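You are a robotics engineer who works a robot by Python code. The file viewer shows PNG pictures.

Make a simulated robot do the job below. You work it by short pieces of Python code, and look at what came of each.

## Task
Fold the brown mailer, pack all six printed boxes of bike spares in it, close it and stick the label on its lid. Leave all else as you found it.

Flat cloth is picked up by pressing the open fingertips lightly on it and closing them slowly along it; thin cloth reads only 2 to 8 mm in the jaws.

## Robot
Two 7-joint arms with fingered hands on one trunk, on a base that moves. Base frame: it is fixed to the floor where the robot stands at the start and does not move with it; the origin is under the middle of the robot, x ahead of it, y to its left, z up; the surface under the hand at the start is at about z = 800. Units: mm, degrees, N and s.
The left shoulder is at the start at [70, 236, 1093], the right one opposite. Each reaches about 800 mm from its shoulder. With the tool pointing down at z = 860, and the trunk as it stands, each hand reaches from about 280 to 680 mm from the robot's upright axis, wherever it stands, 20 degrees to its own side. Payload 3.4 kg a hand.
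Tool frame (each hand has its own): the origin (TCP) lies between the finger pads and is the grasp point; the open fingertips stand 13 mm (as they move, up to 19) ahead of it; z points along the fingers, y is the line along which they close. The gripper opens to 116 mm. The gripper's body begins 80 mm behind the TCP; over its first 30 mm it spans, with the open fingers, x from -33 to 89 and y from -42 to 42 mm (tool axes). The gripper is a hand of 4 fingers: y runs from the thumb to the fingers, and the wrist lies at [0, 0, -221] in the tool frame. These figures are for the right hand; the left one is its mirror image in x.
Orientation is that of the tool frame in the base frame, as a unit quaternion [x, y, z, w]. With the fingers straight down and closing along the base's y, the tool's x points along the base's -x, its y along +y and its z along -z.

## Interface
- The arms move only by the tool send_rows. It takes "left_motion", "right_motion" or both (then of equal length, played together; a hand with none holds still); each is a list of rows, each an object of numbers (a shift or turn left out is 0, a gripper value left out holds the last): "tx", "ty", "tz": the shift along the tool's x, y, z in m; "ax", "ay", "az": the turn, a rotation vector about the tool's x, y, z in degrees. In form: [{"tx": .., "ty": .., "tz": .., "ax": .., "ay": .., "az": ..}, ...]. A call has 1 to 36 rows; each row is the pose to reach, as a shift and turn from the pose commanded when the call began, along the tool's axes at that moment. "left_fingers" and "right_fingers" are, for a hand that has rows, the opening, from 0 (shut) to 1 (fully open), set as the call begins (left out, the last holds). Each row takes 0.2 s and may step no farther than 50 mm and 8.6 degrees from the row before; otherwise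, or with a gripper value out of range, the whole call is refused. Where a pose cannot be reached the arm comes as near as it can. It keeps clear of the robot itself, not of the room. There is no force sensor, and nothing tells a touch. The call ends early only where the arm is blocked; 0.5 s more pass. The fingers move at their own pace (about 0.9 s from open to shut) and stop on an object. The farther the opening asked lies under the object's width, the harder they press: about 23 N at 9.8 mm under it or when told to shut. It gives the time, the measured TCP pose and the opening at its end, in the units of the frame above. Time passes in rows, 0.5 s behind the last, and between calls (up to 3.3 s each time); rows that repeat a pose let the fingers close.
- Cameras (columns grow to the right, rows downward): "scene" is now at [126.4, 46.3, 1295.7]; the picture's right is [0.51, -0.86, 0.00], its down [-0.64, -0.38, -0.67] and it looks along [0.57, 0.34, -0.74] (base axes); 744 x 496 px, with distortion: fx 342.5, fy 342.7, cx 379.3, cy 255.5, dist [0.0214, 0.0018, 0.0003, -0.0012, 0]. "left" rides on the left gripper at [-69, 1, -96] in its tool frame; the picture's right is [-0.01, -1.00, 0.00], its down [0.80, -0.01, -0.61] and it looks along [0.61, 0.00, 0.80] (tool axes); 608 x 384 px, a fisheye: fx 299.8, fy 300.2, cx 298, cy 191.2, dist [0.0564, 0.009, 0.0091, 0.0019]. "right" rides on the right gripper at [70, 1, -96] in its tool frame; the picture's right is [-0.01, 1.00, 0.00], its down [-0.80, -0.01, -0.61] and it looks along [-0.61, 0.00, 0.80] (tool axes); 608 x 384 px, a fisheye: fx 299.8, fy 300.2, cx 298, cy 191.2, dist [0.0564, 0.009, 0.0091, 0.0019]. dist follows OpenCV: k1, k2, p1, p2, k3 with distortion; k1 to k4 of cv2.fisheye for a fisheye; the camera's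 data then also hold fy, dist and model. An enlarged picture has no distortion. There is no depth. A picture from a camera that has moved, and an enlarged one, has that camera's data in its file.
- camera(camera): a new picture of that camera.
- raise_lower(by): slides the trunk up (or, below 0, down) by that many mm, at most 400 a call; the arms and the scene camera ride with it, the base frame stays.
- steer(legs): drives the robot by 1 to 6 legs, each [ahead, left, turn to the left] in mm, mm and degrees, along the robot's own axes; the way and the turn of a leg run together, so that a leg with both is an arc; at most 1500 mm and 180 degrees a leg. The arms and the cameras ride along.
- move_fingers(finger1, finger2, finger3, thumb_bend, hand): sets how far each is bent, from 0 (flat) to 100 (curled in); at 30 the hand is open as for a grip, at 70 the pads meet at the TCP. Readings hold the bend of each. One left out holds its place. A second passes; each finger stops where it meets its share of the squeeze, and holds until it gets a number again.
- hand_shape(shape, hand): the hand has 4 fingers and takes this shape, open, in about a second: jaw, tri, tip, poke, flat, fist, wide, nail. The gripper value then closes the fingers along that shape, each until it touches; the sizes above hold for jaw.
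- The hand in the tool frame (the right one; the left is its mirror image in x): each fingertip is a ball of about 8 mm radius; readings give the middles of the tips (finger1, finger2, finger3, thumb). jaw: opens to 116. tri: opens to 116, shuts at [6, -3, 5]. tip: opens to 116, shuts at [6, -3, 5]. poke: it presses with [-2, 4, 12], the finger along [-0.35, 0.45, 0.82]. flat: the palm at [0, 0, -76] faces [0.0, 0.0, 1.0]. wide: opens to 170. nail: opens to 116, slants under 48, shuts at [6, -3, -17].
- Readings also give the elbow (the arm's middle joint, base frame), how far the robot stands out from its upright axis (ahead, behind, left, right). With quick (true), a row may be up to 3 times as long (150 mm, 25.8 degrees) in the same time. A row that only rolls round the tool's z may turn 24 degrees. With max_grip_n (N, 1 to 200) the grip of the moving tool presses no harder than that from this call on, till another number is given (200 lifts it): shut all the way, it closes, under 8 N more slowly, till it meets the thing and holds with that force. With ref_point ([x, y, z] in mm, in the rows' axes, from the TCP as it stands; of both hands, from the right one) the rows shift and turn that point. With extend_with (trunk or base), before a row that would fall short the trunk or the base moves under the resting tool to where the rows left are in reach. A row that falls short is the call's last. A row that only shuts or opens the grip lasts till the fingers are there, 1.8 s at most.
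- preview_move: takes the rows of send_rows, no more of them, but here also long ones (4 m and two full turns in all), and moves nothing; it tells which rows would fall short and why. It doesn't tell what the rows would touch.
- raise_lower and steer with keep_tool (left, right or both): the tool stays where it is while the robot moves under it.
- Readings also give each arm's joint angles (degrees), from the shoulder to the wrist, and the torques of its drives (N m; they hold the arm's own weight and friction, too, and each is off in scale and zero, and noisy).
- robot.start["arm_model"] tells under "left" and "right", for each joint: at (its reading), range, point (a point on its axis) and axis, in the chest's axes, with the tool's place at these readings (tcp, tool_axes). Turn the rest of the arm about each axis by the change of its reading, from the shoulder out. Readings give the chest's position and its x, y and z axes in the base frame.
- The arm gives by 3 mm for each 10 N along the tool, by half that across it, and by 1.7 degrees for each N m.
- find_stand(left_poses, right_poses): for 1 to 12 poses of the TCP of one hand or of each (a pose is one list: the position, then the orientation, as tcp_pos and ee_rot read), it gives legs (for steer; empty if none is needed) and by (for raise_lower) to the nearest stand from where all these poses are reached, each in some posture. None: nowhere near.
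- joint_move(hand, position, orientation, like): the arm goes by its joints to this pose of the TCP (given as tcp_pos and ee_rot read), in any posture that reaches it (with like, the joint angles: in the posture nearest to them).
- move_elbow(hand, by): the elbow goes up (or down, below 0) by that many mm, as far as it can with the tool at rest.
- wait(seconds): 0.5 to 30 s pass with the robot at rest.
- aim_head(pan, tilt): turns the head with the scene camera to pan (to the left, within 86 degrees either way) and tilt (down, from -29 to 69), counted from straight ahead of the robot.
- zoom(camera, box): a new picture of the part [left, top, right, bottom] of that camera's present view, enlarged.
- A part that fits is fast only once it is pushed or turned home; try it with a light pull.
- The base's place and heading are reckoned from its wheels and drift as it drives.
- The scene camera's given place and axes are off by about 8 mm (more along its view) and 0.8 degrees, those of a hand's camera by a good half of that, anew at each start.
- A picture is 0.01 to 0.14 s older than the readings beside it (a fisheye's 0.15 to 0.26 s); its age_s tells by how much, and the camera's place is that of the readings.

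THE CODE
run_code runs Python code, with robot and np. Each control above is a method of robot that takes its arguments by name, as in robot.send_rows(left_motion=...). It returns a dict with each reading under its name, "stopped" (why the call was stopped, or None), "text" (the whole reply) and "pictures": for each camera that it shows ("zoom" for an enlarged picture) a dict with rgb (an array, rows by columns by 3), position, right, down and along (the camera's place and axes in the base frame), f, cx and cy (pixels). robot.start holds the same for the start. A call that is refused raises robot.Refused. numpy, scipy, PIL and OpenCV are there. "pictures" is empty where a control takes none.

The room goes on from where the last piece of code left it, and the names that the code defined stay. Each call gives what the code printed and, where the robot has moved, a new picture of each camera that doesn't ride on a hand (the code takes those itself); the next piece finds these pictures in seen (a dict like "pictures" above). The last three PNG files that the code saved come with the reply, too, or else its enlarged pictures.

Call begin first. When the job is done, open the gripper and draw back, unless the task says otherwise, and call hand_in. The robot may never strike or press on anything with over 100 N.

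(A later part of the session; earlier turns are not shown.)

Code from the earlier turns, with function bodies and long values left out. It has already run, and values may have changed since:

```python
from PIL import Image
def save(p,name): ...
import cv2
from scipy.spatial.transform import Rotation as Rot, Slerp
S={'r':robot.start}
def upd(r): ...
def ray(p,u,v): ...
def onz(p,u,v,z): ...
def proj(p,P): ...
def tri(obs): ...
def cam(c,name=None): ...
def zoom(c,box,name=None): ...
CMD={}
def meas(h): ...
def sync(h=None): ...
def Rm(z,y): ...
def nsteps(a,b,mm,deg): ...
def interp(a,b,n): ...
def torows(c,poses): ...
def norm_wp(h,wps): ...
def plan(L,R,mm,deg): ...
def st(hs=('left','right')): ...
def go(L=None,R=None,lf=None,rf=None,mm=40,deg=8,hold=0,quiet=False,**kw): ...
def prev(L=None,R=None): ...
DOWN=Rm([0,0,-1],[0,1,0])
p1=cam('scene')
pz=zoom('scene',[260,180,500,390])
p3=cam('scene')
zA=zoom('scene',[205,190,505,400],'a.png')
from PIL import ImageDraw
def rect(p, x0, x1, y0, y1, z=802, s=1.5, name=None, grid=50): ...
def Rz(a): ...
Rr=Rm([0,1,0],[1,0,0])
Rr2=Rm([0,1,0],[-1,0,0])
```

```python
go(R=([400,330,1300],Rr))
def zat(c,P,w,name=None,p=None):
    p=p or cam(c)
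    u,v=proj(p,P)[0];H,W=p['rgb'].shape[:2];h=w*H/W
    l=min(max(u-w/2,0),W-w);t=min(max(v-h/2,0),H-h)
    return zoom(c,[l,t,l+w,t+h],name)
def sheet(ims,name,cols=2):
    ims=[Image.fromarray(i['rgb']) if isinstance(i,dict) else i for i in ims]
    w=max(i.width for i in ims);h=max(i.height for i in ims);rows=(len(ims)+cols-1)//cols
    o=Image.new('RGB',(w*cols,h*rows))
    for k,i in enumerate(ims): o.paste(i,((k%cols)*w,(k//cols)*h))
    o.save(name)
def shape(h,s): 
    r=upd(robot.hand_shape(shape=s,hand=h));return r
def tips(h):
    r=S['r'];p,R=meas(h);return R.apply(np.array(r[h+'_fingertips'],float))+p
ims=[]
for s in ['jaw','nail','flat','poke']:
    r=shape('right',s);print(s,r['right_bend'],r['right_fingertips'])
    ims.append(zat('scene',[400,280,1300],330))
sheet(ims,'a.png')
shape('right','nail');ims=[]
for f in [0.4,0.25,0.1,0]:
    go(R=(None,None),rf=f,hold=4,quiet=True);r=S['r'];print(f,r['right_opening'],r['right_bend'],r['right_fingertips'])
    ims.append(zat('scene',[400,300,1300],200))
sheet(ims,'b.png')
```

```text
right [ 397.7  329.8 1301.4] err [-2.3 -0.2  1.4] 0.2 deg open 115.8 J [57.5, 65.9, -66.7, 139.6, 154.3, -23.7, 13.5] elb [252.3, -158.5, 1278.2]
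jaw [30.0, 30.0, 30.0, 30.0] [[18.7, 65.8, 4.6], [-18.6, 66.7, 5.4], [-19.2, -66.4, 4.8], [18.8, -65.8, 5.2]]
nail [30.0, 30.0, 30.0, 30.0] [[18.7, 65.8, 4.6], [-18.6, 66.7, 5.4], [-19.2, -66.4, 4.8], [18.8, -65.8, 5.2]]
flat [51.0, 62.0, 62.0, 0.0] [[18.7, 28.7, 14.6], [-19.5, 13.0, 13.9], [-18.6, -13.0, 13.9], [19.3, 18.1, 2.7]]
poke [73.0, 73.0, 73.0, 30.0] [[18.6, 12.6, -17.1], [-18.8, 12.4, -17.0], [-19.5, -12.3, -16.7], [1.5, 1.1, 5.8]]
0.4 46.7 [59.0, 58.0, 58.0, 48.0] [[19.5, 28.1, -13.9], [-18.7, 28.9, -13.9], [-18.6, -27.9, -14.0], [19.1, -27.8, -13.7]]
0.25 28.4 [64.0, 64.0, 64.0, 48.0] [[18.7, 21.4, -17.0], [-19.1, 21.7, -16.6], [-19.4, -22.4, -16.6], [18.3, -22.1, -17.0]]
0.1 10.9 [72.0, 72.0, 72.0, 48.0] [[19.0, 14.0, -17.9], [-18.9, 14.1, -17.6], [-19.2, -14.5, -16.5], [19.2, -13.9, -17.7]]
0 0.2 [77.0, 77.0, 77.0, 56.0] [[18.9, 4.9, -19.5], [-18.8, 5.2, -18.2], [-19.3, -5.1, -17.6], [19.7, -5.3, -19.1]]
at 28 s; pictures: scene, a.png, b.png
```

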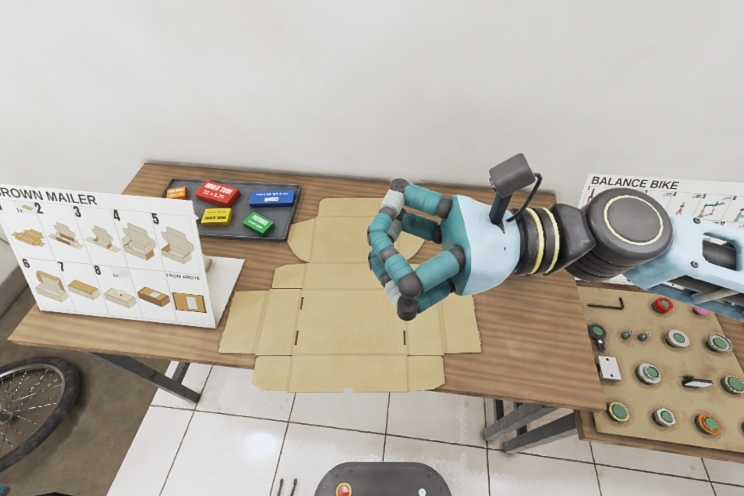

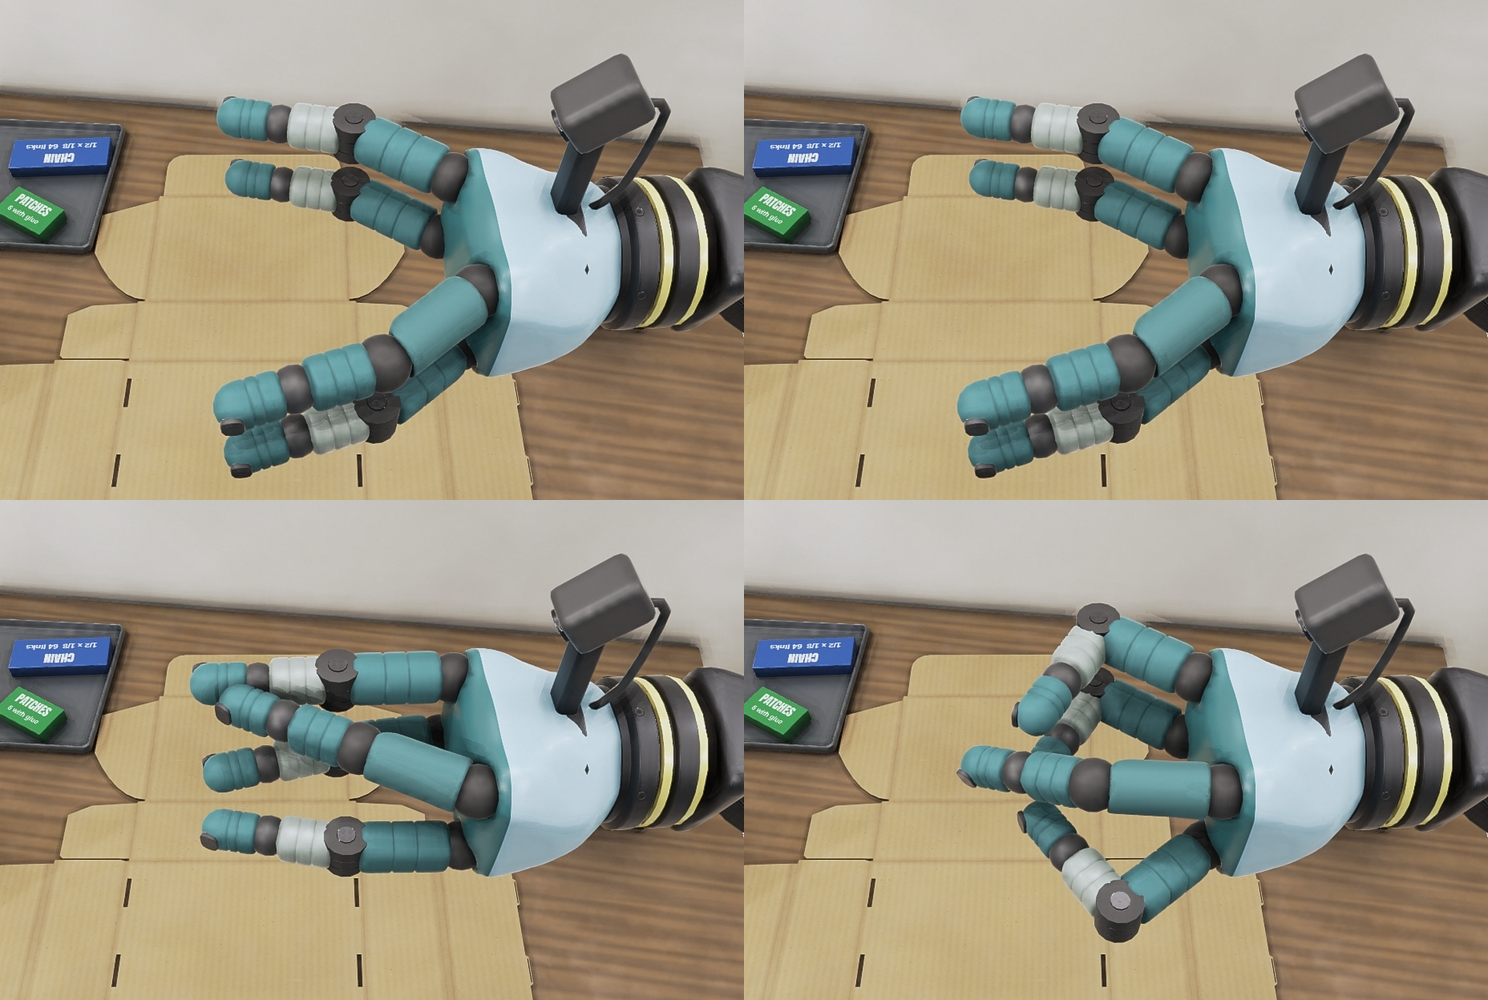

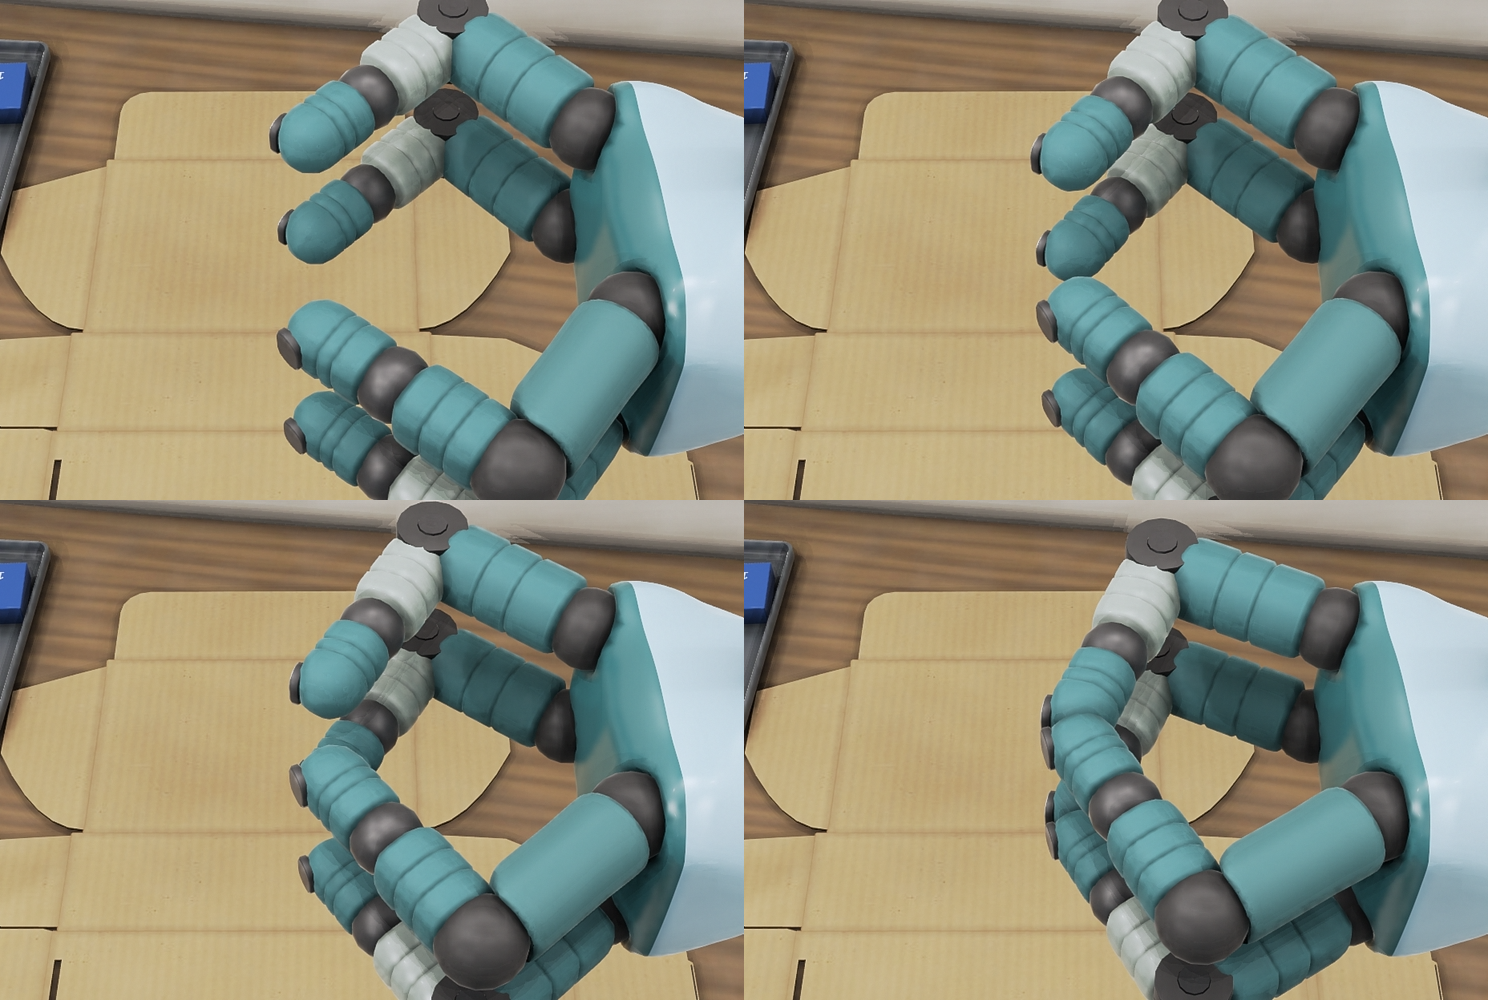

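```python
shape('right','jaw')
ps=cam('scene');print(ps['position'],ps['along'])
al=np.array(ps['along']);C=np.array(ps['position'])
Pt=C+al*300
xt=-al; zt=np.array(ps['right'])*-1; yt=np.cross(zt,xt)
Rv=Rm(zt,yt)
go(R=(Pt+zt*30,Rv))
ims=[]
for f in [1,0.6,0.3,0]:
    go(R=(None,None),rf=f,hold=4,quiet=True);r=S['r'];print(f,r['right_opening'],r['right_bend'],r['right_fingertips'])
    p=zat('scene',Pt,300)
    im=Image.fromarray(p['rgb']);d=ImageDraw.Draw(im,'RGBA');P,R=meas('right')
    for zz in range(-100,21,20):
        a=proj(p,[P+R.apply([19,-80,zz]),P+R.apply([19,80,zz])]);d.line([tuple(a[0]),tuple(a[1])],fill=(255,0,0,90));d.text(tuple(a[1]),str(zz),fill=(255,0,0))
    for yy in range(-80,81,20):
        a=proj(p,[P+R.apply([19,yy,-100]),P+R.apply([19,yy,20])]);d.line([tuple(a[0]),tuple(a[1])],fill=(255,0,0,90));d.text(tuple(a[1]-[20,5]),str(yy),fill=(255,0,0))
    ims.append(im)
sheet(ims,'a.png')
```

```text
[ 220.2  318.4 1536.4] [ 0.6 -0.  -0.8]
right [ 391.8  338.5 1291.2] err [-1.9  0.6  0.6] 0.2 deg open 115.6 J [43.9, 63.1, -56.7, 142.9, 134.1, -20.1, -6.7] elb [245.5, -154.0, 1250.7]
1 115.6 [31.0, 30.0, 30.0, 31.0] [[18.3, 65.3, 4.9], [-19.3, 65.7, 4.6], [-18.0, -66.7, 4.8], [18.6, -65.6, 4.9]]
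0.6 68.9 [46.0, 46.0, 46.0, 47.0] [[18.2, 42.5, 4.9], [-18.3, 41.4, 5.5], [-19.2, -42.8, 5.0], [18.8, -43.5, 3.9]]
0.3 33.8 [58.0, 58.0, 58.0, 58.0] [[19.0, 25.3, 5.4], [-18.9, 24.5, 4.6], [-19.3, -24.9, 5.2], [18.9, -25.1, 5.0]]
0 0.1 [71.0, 72.0, 72.0, 70.0] [[19.0, 6.8, 5.1], [-19.4, 5.0, 3.8], [-18.8, -5.2, 3.3], [19.3, -2.9, 4.6]]
at 38 s; pictures: scene, a.png
```

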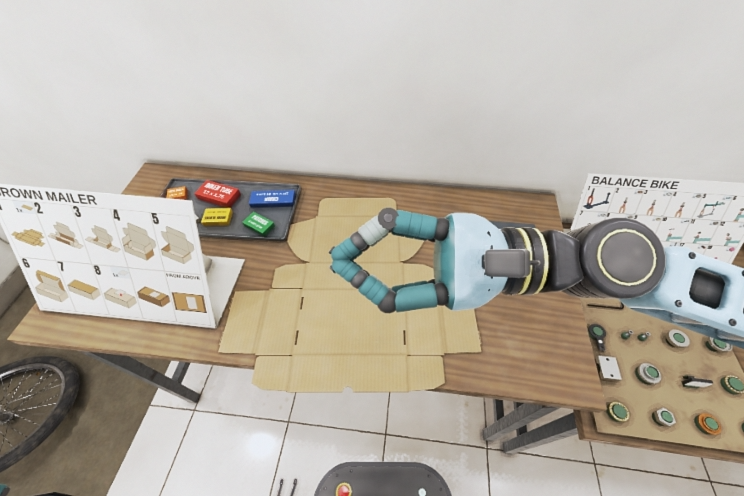

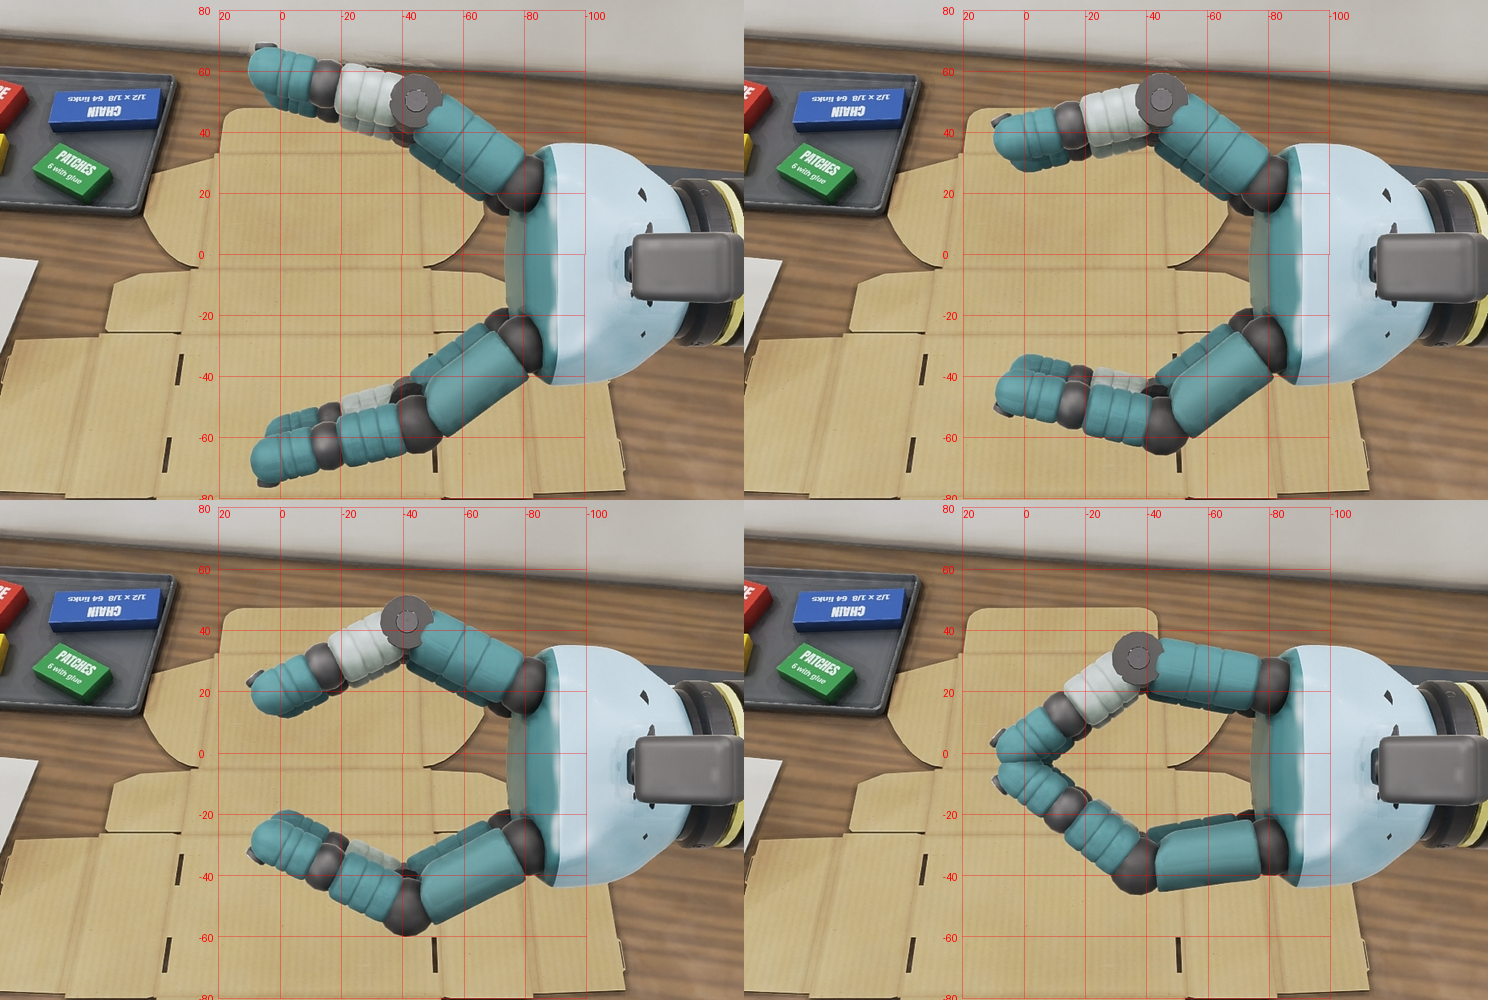

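```python
CAMT={'right':np.array([70,1,-96.]),'left':np.array([-69,1,-96.])}
def lookpose(h,target,dirv,dist,flip=False):
    # camera looks along dirv at target; picture's up is toward fingertips far side
    a=np.array(dirv,float);a/=np.linalg.norm(a)
    hz=np.array([a[0],a[1],0]);hz/=np.linalg.norm(hz)
    side=np.cross([0,0,1],hz)  # left of view dir
    up=np.cross(a,side)
    # tool: z = .8 a - .61 up (camera on near side/below)  or flipped (camera above)
    s=1 if flip else -1
    z=0.795*a+s*0.607*up*(-1 if flip else 1)*(1 if not flip else 1)
    return None
def snap(h):
    upd(robot.wait(seconds=0.5))
    p=cam(h);p['tool']=meas(h);p['cam']=h;return p
def Rd(yaw,tilt=0,h='right'):
    # DOWN turned by yaw about world z, tilted about tool y
    return Rz(yaw)*DOWN*Rot.from_euler('y',tilt,degrees=True)
CAL=[]
go(R=([430,330,1150],Rd(0)),rf=1)
for P,yaw,t in [([440,350,980],0,0),([470,270,960],45,0),([560,230,950],90,0),([470,440,980],-40,0),([560,360,920],0,30),([560,360,930],90,30)]:
    ok=go(R=(P,Rd(yaw,t)))
    CAL.append(snap('right'))
sheet(CAL,'a.png',3)
```

```text
right [ 427.7  330.6 1149.7] err [-2.3  0.6 -0.3] 0.2 deg open 114.7 J [95.7, 15.5, -89.3, 112.0, 95.8, -89.8, 3.1] elb [410.2, 25.3, 1369.5]
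right [438.5 349.4 981. ] err [-1.5 -0.6  1. ] 0.2 deg open 114.7 J [79.1, 8.6, -105.7, 99.5, 75.9, -74.8, 0.8] elb [409.9, 56.5, 1289.5]
right [468.5 271.7 962. ] err [-1.5  1.7  2. ] 0.5 deg open 114.7 J [83.2, 21.0, -111.8, 103.5, 77.5, -68.0, -52.8] elb [400.9, -3.5, 1302.6]
right [559.3 230.9 952.5] err [-0.7  0.9  2.5] 0.2 deg open 114.7 J [82.8, 20.5, -111.5, 84.2, 85.2, -65.5, -117.6] elb [403.1, -0.9, 1302.9]
right [467.  440.6 980.2] err [-3.   0.6  0.2] 0.3 deg open 114.7 J [78.0, -11.3, -104.1, 73.6, 81.6, -75.7, 33.8] elb [406.9, 149.8, 1285.3]
right [529.9 386.7 940.9] err [-30.1  26.7  20.9] 15.8 deg open 114.7 J [67.9, -20.3, -96.8, 25.0, 95.8, -85.2, -35.6] elb [380.7, 194.6, 1248.6]
right [529.6 385.1 941.2] err [-30.4  25.1  11.2] 102.7 deg open 114.7 J [68.0, -19.9, -96.9, 26.0, 95.7, -85.0, -35.0] elb [381.6, 192.7, 1250.4]
at 57 s; pictures: scene, a.png
```

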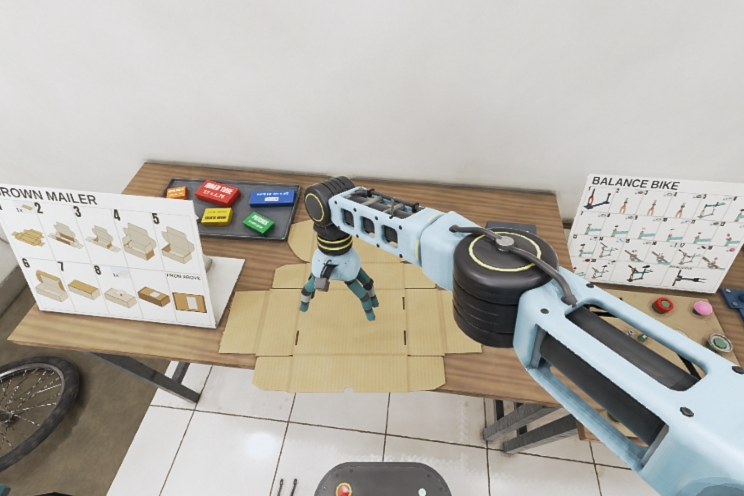

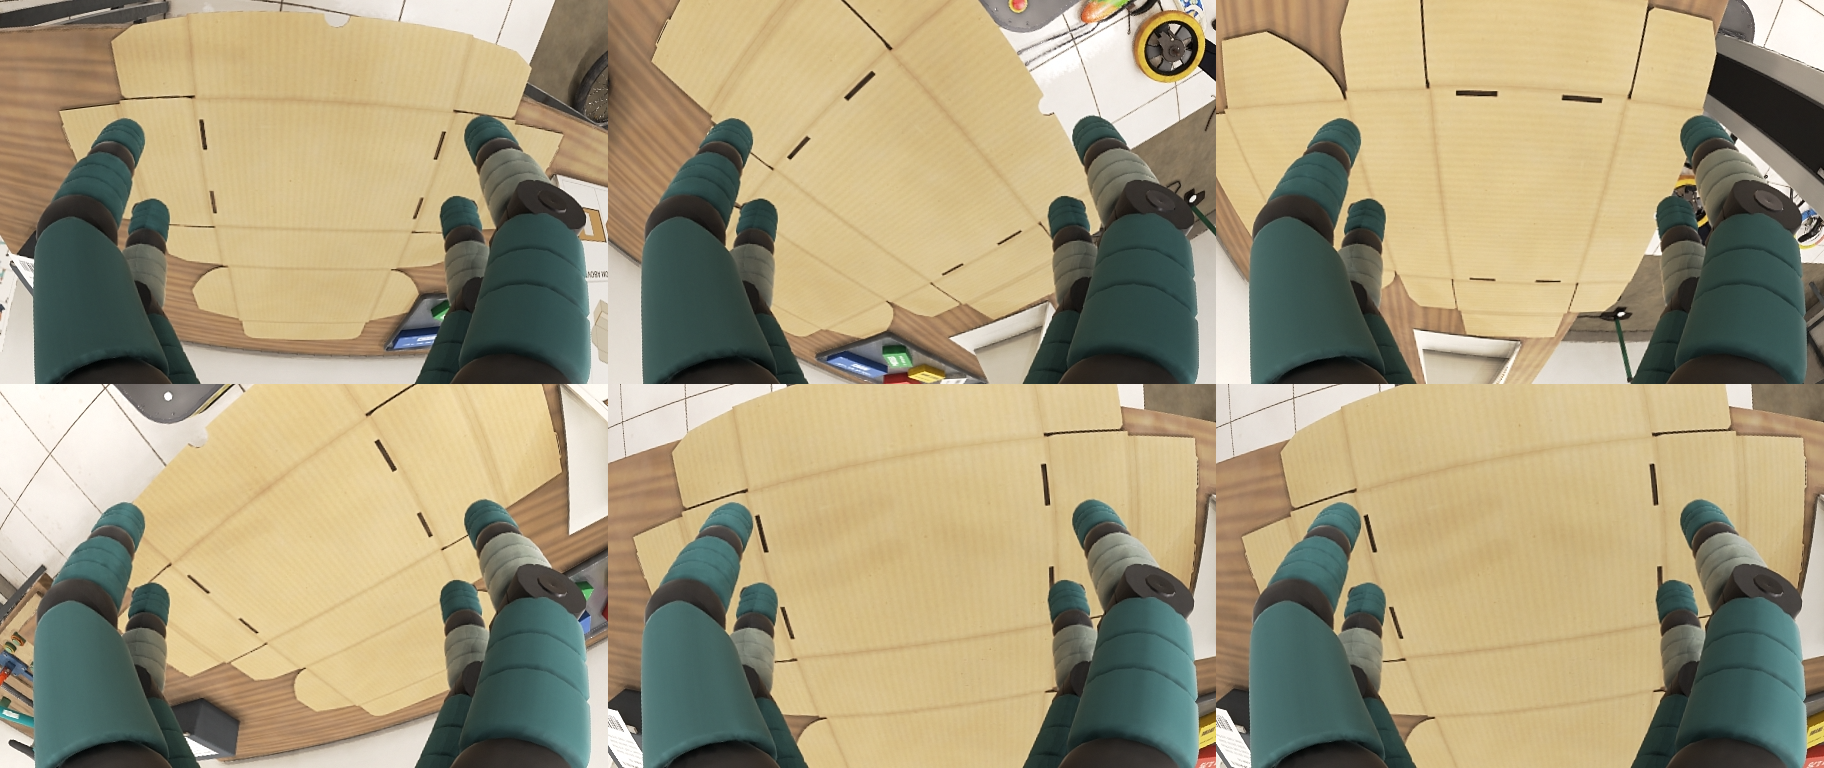

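```python
sync()
r=robot.send_rows(right_motion=torows(CMD['right'],interp(CMD['right'],(CMD['right'][0]+[60,0,20],CMD['right'][1]),4)))
upd(r);print(r['text'][:600]);print([k for k in r]);st(['right'])
```

```text
time_s: 58.1
left_tcp_pos: [241.5, 837.7, 1049.3]
left_ee_rot: [0.031, 1.0, 0.001, 0.001]
left_opening: 115.8
left_shape: jaw
left_bend: [30.0, 30.0, 30.0, 30.0]
left_fingertips: [[-18.6, 66.4, 4.7], [19.4, 66.1, 4.9], [19.5, -65.5, 4.8], [-19.3, -66.4, 5.4]]
left_joint angles: [-60.0, 21.1, 72.2, 130.7, 64.6, -103.3, 63.2]
left_joint torques: [-4.34, 3.29, 5.18, 2.4, 0.01, -0.03, -0.04]
left_elbow: [-22.4, 692.5, 1214.0]
right_tcp_pos: [529.5, 385.3, 940.7]
right_ee_rot: [0.107, 0.978, -0.001, -0.178]
right_opening: 114.7
right_shape: jaw
right_bend: [30.0, 30.0, 30.0, 31.0]
right_fingertips:
['stopped', 'text', 'time_s', 'left_tcp_pos', 'left_ee_rot', 'left_opening', 'left_shape', 'left_bend', 'left_fingertips', 'left_joint angles', 'left_joint torques', 'left_elbow', 'right_tcp_pos', 'right_ee_rot', 'right_opening', 'right_shape', 'right_bend', 'right_fingertips', 'right_joint angles', 'right_joint torques', 'right_elbow', 'right hand out of reach, approached as far as the arm can', "right joints allow a turn about the tool's z of", 'trunk travel left (down, up)', 'robot x, y, heading', 'stands out', 'chest position', 'chest axes', 'head pan, tilt', 'pictures']
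right [529.5 385.3 940.7] err [ 0.1  0.  -0.6] 0.5 deg open 114.7 J [67.9, -21.1, -96.9, 23.7, 95.7, -85.4, -36.5] elb [378.5, 198.8, 1248.6]
at 58 s; pictures: scene
```

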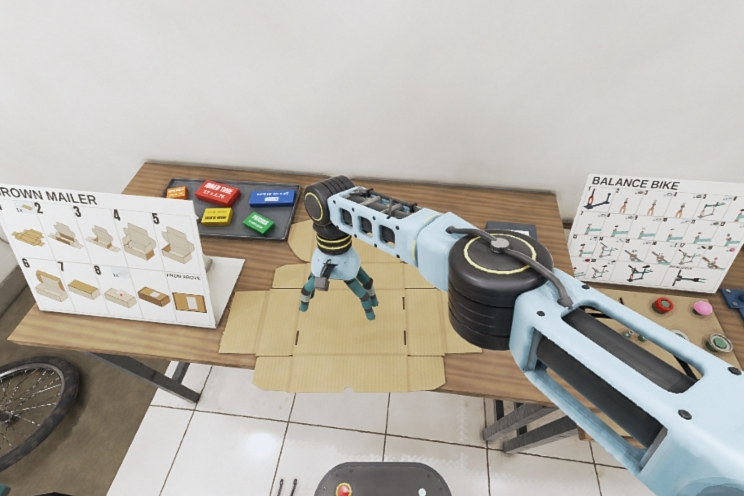

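```python
STD=set(robot.start.keys())|{'pictures'}
def extras(r):
    return {k:v for k,v in r.items() if k not in STD}
def go(L=None,R=None,lf=None,rf=None,mm=40,deg=8,hold=0,quiet=False,check=True,**kw):
    P=plan(L,R,mm,deg)
    for h in P: P[h]+=[P[h][-1]]*hold
    n=len(next(iter(P.values())))
    for s in range(0,n,36):
        a={}
        for h in P: a[h+'_motion']=torows(CMD[h],P[h][s:s+36])
        if check:
            t=robot.preview_move(**a)['text']
            if 'every row is in reach' not in t:
                print('PREVIEW FAIL',t);raise RuntimeError('unreachable')
        a.update(kw)
        if lf is not None and 'left' in P: a['left_fingers']=lf
        if rf is not None and 'right' in P: a['right_fingers']=rf
        r=upd(robot.send_rows(**a))
        ex={k:v for k,v in extras(r).items() if 'joints allow' not in k}
        if ex: print('EXTRA',ex)
        if r['stopped'] or any('out of reach' in k for k in ex):
            print('STOPPED',r['stopped']);
            st(P.keys())
            for h in P: sync(h)
            raise RuntimeError('stopped')
        for h in P: CMD[h]=P[h][s:s+36][-1]
    if not quiet: st(P.keys())
    return True
def lift(by,**kw):
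    r=upd(robot.raise_lower(by=by,**kw));sync();print(r['stopped'],extras(r),r['chest position'])
def drive(legs,**kw):
    r=upd(robot.steer(legs=legs,**kw));sync();print(r['stopped'],extras(r),r['robot x, y, heading'])
sync()
CAL=CAL[:5]
go(R=[([470,330,1020],Rd(0)),([400,50,1100],Rd(0))])
go(L=[([260,700,1120],Rd(0)),([400,480,1120],Rd(180-120))])
lift(-100)
```

```text
right [ 398.3   48.  1102.6] err [-1.7 -2.   2.6] 0.4 deg open 114.7 J [97.1, 80.8, -101.7, 139.5, 87.0, -86.0, -34.5] elb [204.3, -184.2, 1350.3]
PREVIEW FAIL left hand would fall short: row 2, 3, 4, 5, 6, 7, 8, 9, 10, 11, 12 (row 2: joint 4 at its end (1 is at the shoulder); short by 11.0 mm and 0.0 degrees; another posture of the arm reaches the last pose; with extend_with the robot looks for a place from which the rows are in reach)
left fingertips at the last pose, as now bent (base frame): [[351.0, 528.0, 1116.0], [332.0, 495.0, 1116.0], [447.0, 429.0, 1116.0], [466.0, 462.0, 1116.0]]
Traceback (most recent call last):
  File "code16", line 37, in <module>
    go(L=[([260,700,1120],Rd(0)),([400,480,1120],Rd(180-120))])
    ~~^^^^^^^^^^^^^^^^^^^^^^^^^^^^^^^^^^^^^^^^^^^^^^^^^^^^^^^^^
  File "code16", line 15, in go
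    print('PREVIEW FAIL',t);raise RuntimeError('unreachable')
                            ^^^^^^^^^^^^^^^^^^^^^^^^^^^^^^^^^
RuntimeError: unreachable
at 61 s; pictures: scene
```

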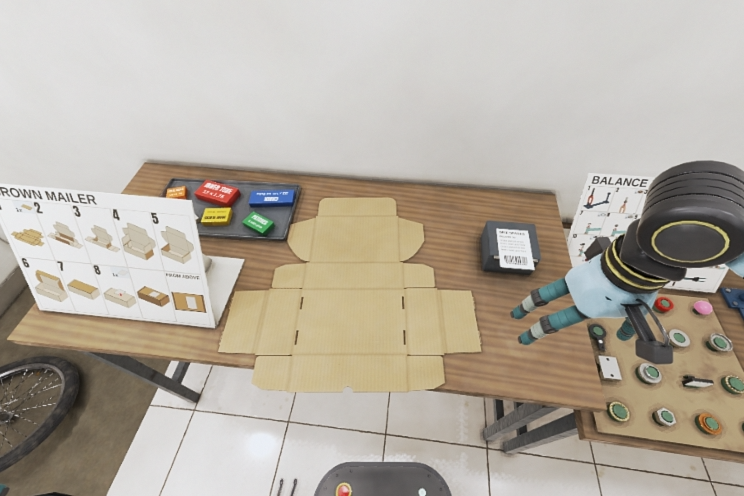

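```python
from scipy.optimize import least_squares
AM=robot.start['arm_model']
def chest():
    r=S['r'];return np.array(r['chest position'],float),np.array(r['chest axes'],float).T
def rotm(ax,a):
    K=np.array([[0,-ax[2],ax[1]],[ax[2],0,-ax[0]],[-ax[1],ax[0],0]]);return np.eye(3)+np.sin(a)*K+(1-np.cos(a))*K@K
def fk(h,q,ch=None):
    m=AM[h];cp,cR=ch or chest();Rc=cR.copy();t=cp.copy();pts=[]
    for i in range(7):
        ax=np.array(m['axis'][i]);ax=ax/np.linalg.norm(ax);pt=np.array(m['point'][i])
        pts.append(Rc@pt+t)
        Ri=rotm(ax,np.radians(q[i]-m['at'][i]))
        t=t+Rc@(pt-Ri@pt);Rc=Rc@Ri
    return Rc@np.array(m['tcp'])+t,Rc@np.array(m['tool_axes']).T,np.array(pts)
def ik(h,P,R,q0,ch=None,w=0.02):
    rg=np.array(AM[h]['range']);Rt=R.as_matrix();P=np.array(P,float);q0=np.clip(q0,rg[:,0]+2.1,rg[:,1]-2.1)
    def f(q):
        p,M,_=fk(h,q,ch);return np.r_[p-P,200*Rot.from_matrix(M@Rt.T).as_rotvec(),w*(q-q0)]
    s=least_squares(f,q0,bounds=(rg[:,0]+2,rg[:,1]-2),max_nfev=60)
    return s.x,np.linalg.norm(s.fun[:6])
def iks(h,P,R,n=25,ch=None):
    rg=np.array(AM[h]['range']);out=[]
    rs=np.random.RandomState(0)
    for k in range(n):
        q,e=ik(h,P,R,rg[:,0]+(rg[:,1]-rg[:,0])*(0.15+0.7*rs.rand(7)),ch)
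        if e<1.5: out.append((min((q-rg[:,0]).min(),(rg[:,1]-q).min()),q,fk(h,q,ch)[2][3]))
    out.sort(key=lambda a:-a[0]);return out
for h in ('left','right'):
    p,M,pts=fk(h,S['r'][h+'_joint angles']);print(p,meas(h)[0],pts[3],S['r'][h+'_elbow'])
print('card top',tri([(p1,295,150),(p3,190,201)]))
for m,q,e in iks('left',[420,480,1080],Rd(180))[:8]: print(round(m),q,e)
print()
for m,q,e in iks('left',[420,480,1080],Rd(0))[:5]: print(round(m),q,e)
```

```text
[ 238.9  836.2 1052.2] [ 240.2  837.1 1049.5] [ -25.3  693.7 1213.8] [-25.4, 694.4, 1214.6]
[ 397.8   47.4 1102.6] [ 398.3   48.  1102.6] [ 200.4 -184.9 1345.6] [204.3, -184.2, 1350.3]
card top (array([ 699.5,  643.3, 1065.3]), [np.float64(2.7625335068688863), np.float64(2.762533506868822)])
6 [  44.3   55.4  -53.6  138.2 -109.   105.2  165.7] [ 320.8  759.4 1231. ]
6 [ 54.7  58.9 -64.1 138.2  74.5 -99.4 -12.5] [ 328.1  767.6 1259.5]
6 [  43.3   55.   -52.7  138.2   70.6 -105.8  -14.5] [ 319.9  758.4 1228.1]
6 [-50.  132.4  40.1 138.3  95.3 -59.3  -8.9] [ 351.1  734.6 1454.1]
2 [-38.7 145.   28.5 138.2 -75.5  45.5 168. ] [ 347.   690.8 1509. ]
2 [ 79.7  61.8 -89.3 138.2 -99.4  88.  170. ] [ 339.7  773.6 1316.6]
2 [-38.6 145.   28.5 138.2 -75.6  45.5 168. ] [ 347.   690.8 1509. ]
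2 [-38.7 145.   28.5 138.2 -75.6  45.5 168. ] [ 347.   690.8 1509. ]

6 [ 88.1  61.6 -97.7 138.2 -97.5  84.4  -9.4] [ 342.6  772.9 1334.8]
6 [  70.5   61.4  -80.   138.2 -101.5   92.   -10.7] [ 336.   773.  1296.5]
6 [  92.9   61.2 -102.6  138.2  -96.5   82.2   -9.2] [ 344.1  771.9 1345.6]
6 [  75.6   61.7  -85.1  138.2 -100.3   89.8  -10.3] [ 338.1  773.5 1307.7]
6 [  47.6   56.8  -57.   138.2   72.2 -103.1  166.4] [ 323.2  762.7 1240.8]
at 61 s; pictures: none, as the robot has not moved
```

```python
def jmove(h,P,R,like=None):
    a=dict(hand=h,position=[float(x) for x in P],orientation=[float(x) for x in R.as_quat()])
    if like is not None: a['like']=[float(x) for x in like]
    r=upd(robot.joint_move(**a));sync(h);print(r['stopped'],extras(r));st([h])
q,e=ik('left',[360,720,1090],Rd(180),np.array([76,85,-90,135,85,-85,-40.]));print(q,e)
q0=np.array(S['r']['left_joint angles'])
for s in np.linspace(0,1,8):
    p,M,pts=fk('left',q0+(q-q0)*s);print(p,pts[3],pts[5])
```

```text
[ 78.8 121.3 -89.5 140.6  86.8 -79.8 -66.9] 0.010101950059266389
[ 238.9  836.2 1052.2] [ -25.3  693.7 1213.8] [ 237.9  835.2 1273.6]
[ 393.7  724.3 1050.4] [  64.4  740.2 1171.5] [ 353.6  767.4 1263.8]
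[ 467.3  621.6 1085.3] [ 153.8  775.1 1178.8] [ 421.   683.1 1292.9]
[ 481.8  569.8 1106.5] [ 216.8  800.6 1225.8] [ 441.9  617.6 1319. ]
[ 472.8  582.  1109.1] [ 237.   818.4 1292. ] [ 440.4  594.3 1327.8]
[ 450.9  639.  1109.1] [ 211.2  828.1 1351.9] [ 429.6  616.7 1328.3]
[ 410.   699.8 1107.3] [ 149.6  826.9 1381.9] [ 404.   668.4 1326.4]
[ 360.  720. 1090.] [  74.4  810.9 1366.7] [ 360.   719.9 1311.4]
at 61 s; pictures: none, as the robot has not moved
```

```python
jmove('left',[360,720,1090],Rd(180),q)
go(L=[([440,600,1090],Rd(180)),([450,420,1060],Rd(180))])
lift(-100)
CALL=[]
for P,yaw,t in [([440,370,980],0,0),([470,450,960],-45,0),([540,470,950],-90,0),([470,290,980],35,0),([520,380,920],-10,-15)]:
    go(L=(P,Rd(180+yaw,t)))
    CALL.append(snap('left'))
sheet(CALL,'a.png',3)
```

```text
None {}
left [ 360.2  719.9 1089.4] err [0. 0. 0.] 0.0 deg open 115.8 J [71.9, 122.2, -83.9, 141.2, 88.8, -76.7, -66.6] elb [77.9, 808.9, 1381.3]
left [ 449.7  416.5 1061.7] err [-0.3 -3.5  1.7] 0.4 deg open 115.8 J [73.0, 44.7, -85.0, 126.5, 76.2, -91.8, -5.6] elb [388.3, 717.6, 1281.1]
None {} [93.5, 323.9, 1245.2]
left [441.1 373.3 978.7] err [ 1.1  3.3 -1.3] 0.3 deg open 115.8 J [75.0, 35.5, -84.4, 123.9, 78.1, -94.2, 0.7] elb [414.7, 678.6, 1185.2]
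left [471.6 451.9 958.7] err [ 1.6  1.9 -1.3] 0.3 deg open 115.8 J [74.6, 51.7, -86.5, 125.4, 77.0, -88.3, -58.1] elb [373.1, 743.2, 1196.4]
left [541.6 472.1 950.2] err [1.6 2.1 0.2] 0.3 deg open 115.8 J [77.1, 49.1, -88.1, 109.4, 79.5, -85.2, -115.9] elb [381.3, 732.8, 1202.9]
left [470.6 291.  979.2] err [ 0.6  1.  -0.8] 0.2 deg open 115.8 J [74.5, 17.2, -82.3, 105.2, 76.4, -96.7, 34.8] elb [441.3, 595.0, 1175.0]
left [521.  381.3 918.6] err [ 1.   1.3 -1.4] 0.3 deg open 115.8 J [71.1, 26.5, -84.9, 88.8, 85.7, -94.4, -34.3] elb [426.1, 637.7, 1162.9]
at 83 s; pictures: scene, a.png
```

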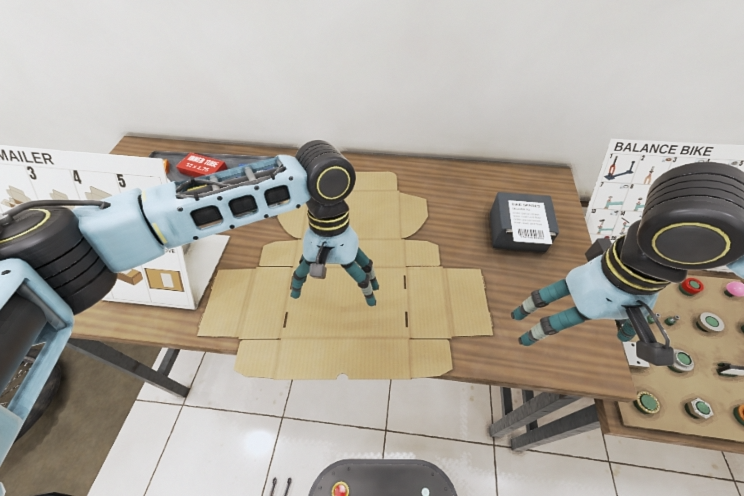

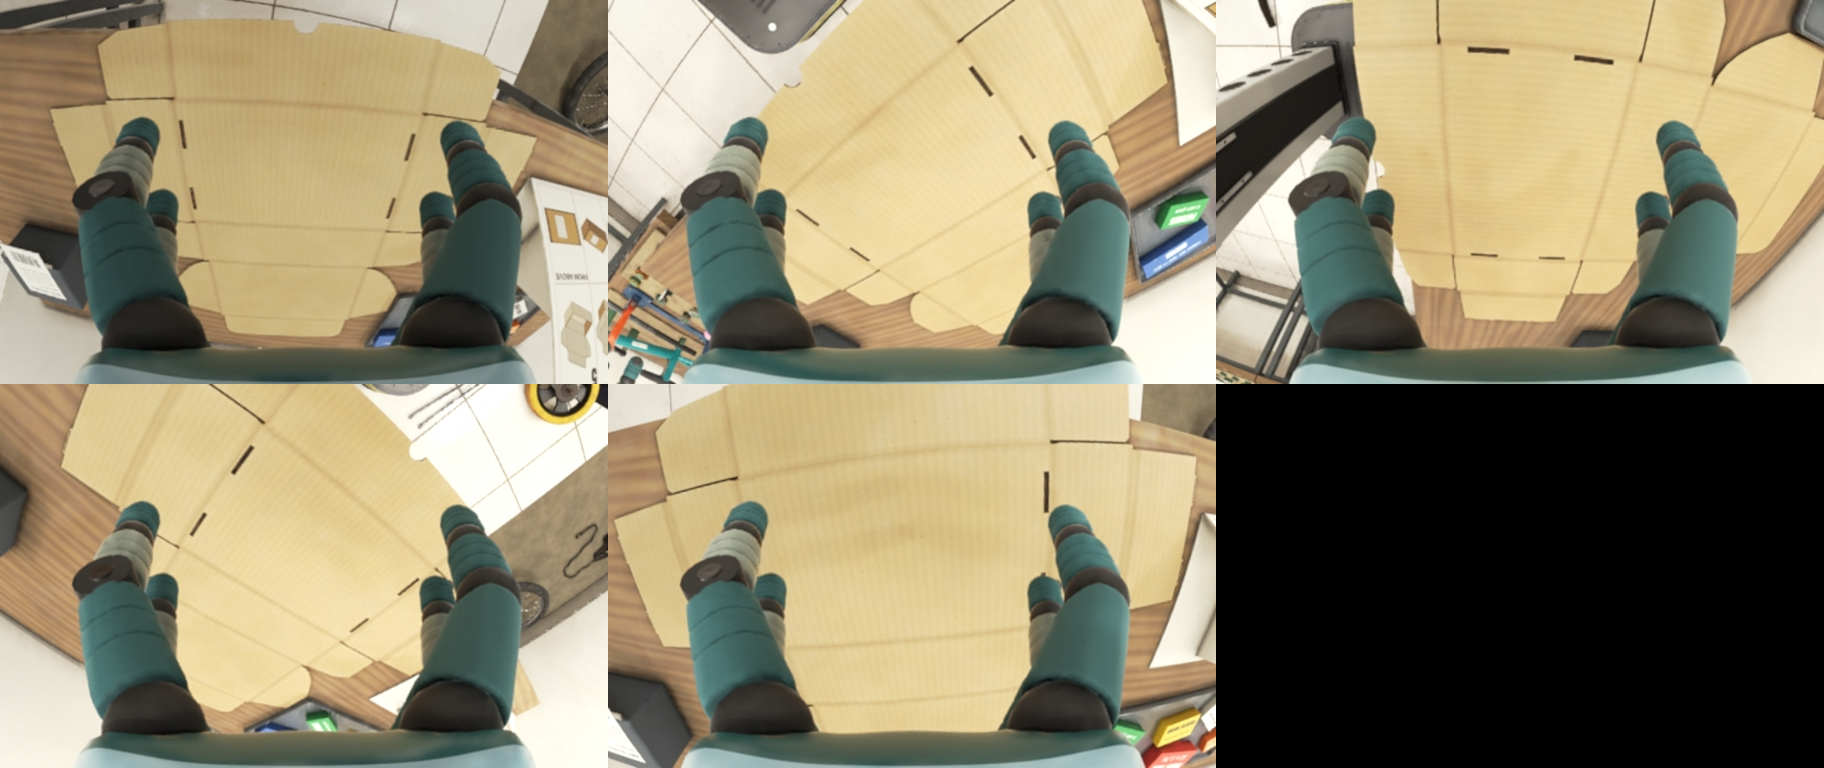

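```python
def blob(p,u,v,w):
    g=p['rgb'].astype(float).sum(2);u=int(round(u));v=int(round(v))
    x0,y0=max(u-w,0),max(v-w,0);sub=g[y0:v+w+1,x0:u+w+1];bg=np.median(sub)
    dk=np.clip(bg-sub,0,None);m=(dk>0.45*dk[max(v-y0-4,0):v-y0+5,max(u-x0-4,0):u-x0+5].max()).astype(np.uint8)
    n,lab=cv2.connectedComponents(m);best=None
    for i in range(1,n):
        ys,xs=np.nonzero(lab==i);d=np.hypot(xs.mean()+x0-u,ys.mean()+y0-v)
        if len(xs)>4 and(best is None or d<best[0]): best=(d,i)
    mm=cv2.dilate((lab==best[1]).astype(np.uint8),np.ones((3,3)))>0
    W=np.minimum(dk,np.percentile(dk[lab==best[1]],70))*mm;ys,xs=np.mgrid[:sub.shape[0],:sub.shape[1]]
    return np.array([(W*xs).sum()/W.sum()+x0,(W*ys).sum()/W.sum()+y0])
# order: NR, FR, NL, FL
GR=[[(203,134),(213,201),(440,145),(418,208)],[(252,85),(191,148),(401,237),(344,269)],[(365,99),(260,93),(332,281),(266,279)],[(198,200),(248,241),(385,71),(424,140)],[(154,149),(179,238),(438,100),None]]
GL=[[(183,134),(194,198),(409,147),(391,208)],[(199,218),(251,254),(373,81),(419,147)],[(268,255),(336,258),(272,50),(377,60)],[(242,76),(198,140),(408,202),(359,241)],[None,None,(438,107),None]]
OBS=[]
for P,G,c in ((CAL,GR,'right'),(CALL,GL,'left')):
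    for p,g in zip(P,G):
        for k,uv in enumerate(g):
            if uv: OBS.append((c,p,k,blob(p,*uv,26)))
for p,g in ((zA,[(489,353),(485,270),(231,353),(243,271)]),(pz,[(395,351),(437,293),(217,246),(264,199)])):
    for k,uv in enumerate(g): OBS.append(('scene' if p is zA else 'scene0',p,k,blob(p,*uv,24)))
OBS=[o for o in OBS if o[0]!='scene0']
def camaxes(p): return np.stack([p['right'],p['down'],p['along']],1)
def corr(p,x,ref=None):
    A=camaxes(ref or p);q=dict(p);Rw=Rot.from_rotvec(A@np.radians(x[3:6]))
    q['position']=np.array(p['position'])+A@x[:3]
    for k in('right','down','along'): q[k]=Rw.apply(p[k])
    return q
def res(x):
    C={'right':x[0:6],'left':x[6:12],'scene':x[12:18]};pts=x[18:].reshape(-1,3);o=[]
    for c,p,k,uv in OBS:
        q=corr(p,C[c],p3 if c=='scene' else None);o+=list((proj(q,pts[k])[0]-uv)/0.7)
    return np.r_[o,x[0:3]/3,x[3:6]/.4,x[6:9]/3,x[9:12]/.4,x[12:15]/6,x[15:18]/.7]
x0=np.r_[np.zeros(18),507,244,802,593,239,802,521,485,802,607,480,802]
s=least_squares(res,x0);xs=s.x;np.set_printoptions(precision=2)
print(xs[:18].reshape(3,6));print(xs[18:].reshape(4,3));print(np.abs(s.fun[:-18]).max()*.7,s.fun[:-18].std()*.7);np.set_printoptions(precision=1)
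```

```text
[[ -1.65  -1.88  10.12   0.01  -0.23  -0.33]
 [  0.27   1.74  -6.08   0.03   0.06  -0.49]
 [ -0.21  -2.67 -15.08  -0.05  -0.6   -0.33]]
[[505.9  250.6  801.68]
 [593.29 246.05 801.93]
 [518.3  496.86 802.01]
 [604.95 492.16 802.55]]
2.4977057588889124 0.8141943731852679
at 83 s; pictures: none, as the robot has not moved
```

```python
CX={'right':xs[0:6].copy(),'left':xs[6:12].copy(),'scene':xs[12:18].copy()}
LAST={}
def cam(c,name=None):
    p=robot.camera(camera=c)['pictures'][c];LAST[c]=p
    if name: save(p,name)
    q=corr(p,CX[c]);q['cam']=c;return q
def zoom(c,box,name=None):
    ref=robot.camera(camera=c)['pictures'][c]
    p=robot.zoom(camera=c,box=[int(b) for b in box])['pictures']['zoom']
    if name: save(p,name)
    q=corr(p,CX[c],ref);q['cam']=c;return q
def zat(c,P,w,name=None):
    cam(c);p=LAST[c]
    u,v=proj(p,P)[0];H,W=p['rgb'].shape[:2];h=w*H/W
    l=min(max(u-w/2,0),W-w);t=min(max(v-h/2,0),H-h)
    return zoom(c,[l,t,l+w,t+h],name)
BOX={'o':np.array([555.6,371.4,800.]),'a':-2.85}
def B(u,v,z): return BOX['o']+Rz(BOX['a']).apply([u,v,z])
def Bv(u,v,z): return Rz(BOX['a']).apply([u,v,z])
def toB(P): return Rz(-BOX['a']).apply(np.array(P,float)-BOX['o'])
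def rectB(p,u0,u1,v0,v1,z=2,s=1.5,name=None,grid=20):
    us=np.arange(u1,u0,-1/s);vs=np.arange(v1,v0,-1/s)
    U,V=np.meshgrid(us,vs,indexing='ij')
    Pw=Rz(BOX['a']).apply(np.stack([U.ravel(),V.ravel(),np.full(U.size,z)],1))+BOX['o']
    uv=proj(p,Pw).reshape(U.shape+(2,)).astype(np.float32)
    im=Image.fromarray(cv2.remap(p['rgb'],uv[...,0],uv[...,1],cv2.INTER_CUBIC));d=ImageDraw.Draw(im,'RGBA')
    if grid:
        for x in range(int(np.ceil(u0/grid))*grid,int(u1),grid):
            d.line([(0,(u1-x)*s),(im.width,(u1-x)*s)],fill=(0,0,255,35));d.text((2,(u1-x)*s),str(x),fill=(0,0,255,255))
        for y in range(int(np.ceil(v0/grid))*grid,int(v1),grid):
            d.line([((v1-y)*s,0),((v1-y)*s,im.height)],fill=(0,0,255,35));d.text(((v1-y)*s+2,2),str(y),fill=(0,0,255,255))
    if name: im.save(name)
    return im
def mark(p,pts,r=None,col=(255,0,0)):
    im=Image.fromarray(p['rgb']) if isinstance(p,dict) else p;d=ImageDraw.Draw(im)
    for P in pts:
        u,v=proj(p,P)[0];k=3 if r is None else r*p['f']/np.linalg.norm(np.array(P)-p['position'])
        d.ellipse([u-k,v-k,u+k,v+k],outline=col)
    return im
zAc=corr(zA,CX['scene'],p3)
rectB(zAc,-180,420,-320,320,s=2,name='a.png')
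sheet([mark(cam('left'),tips('left'),8),mark(cam('right'),tips('right'),8),mark(zat('scene',meas('left')[0],150),tips('left'),8),mark(zat('scene',meas('right')[0],240),tips('right'),8)],'b.png')
```

```text
at 83 s; pictures: a.png, b.png
```

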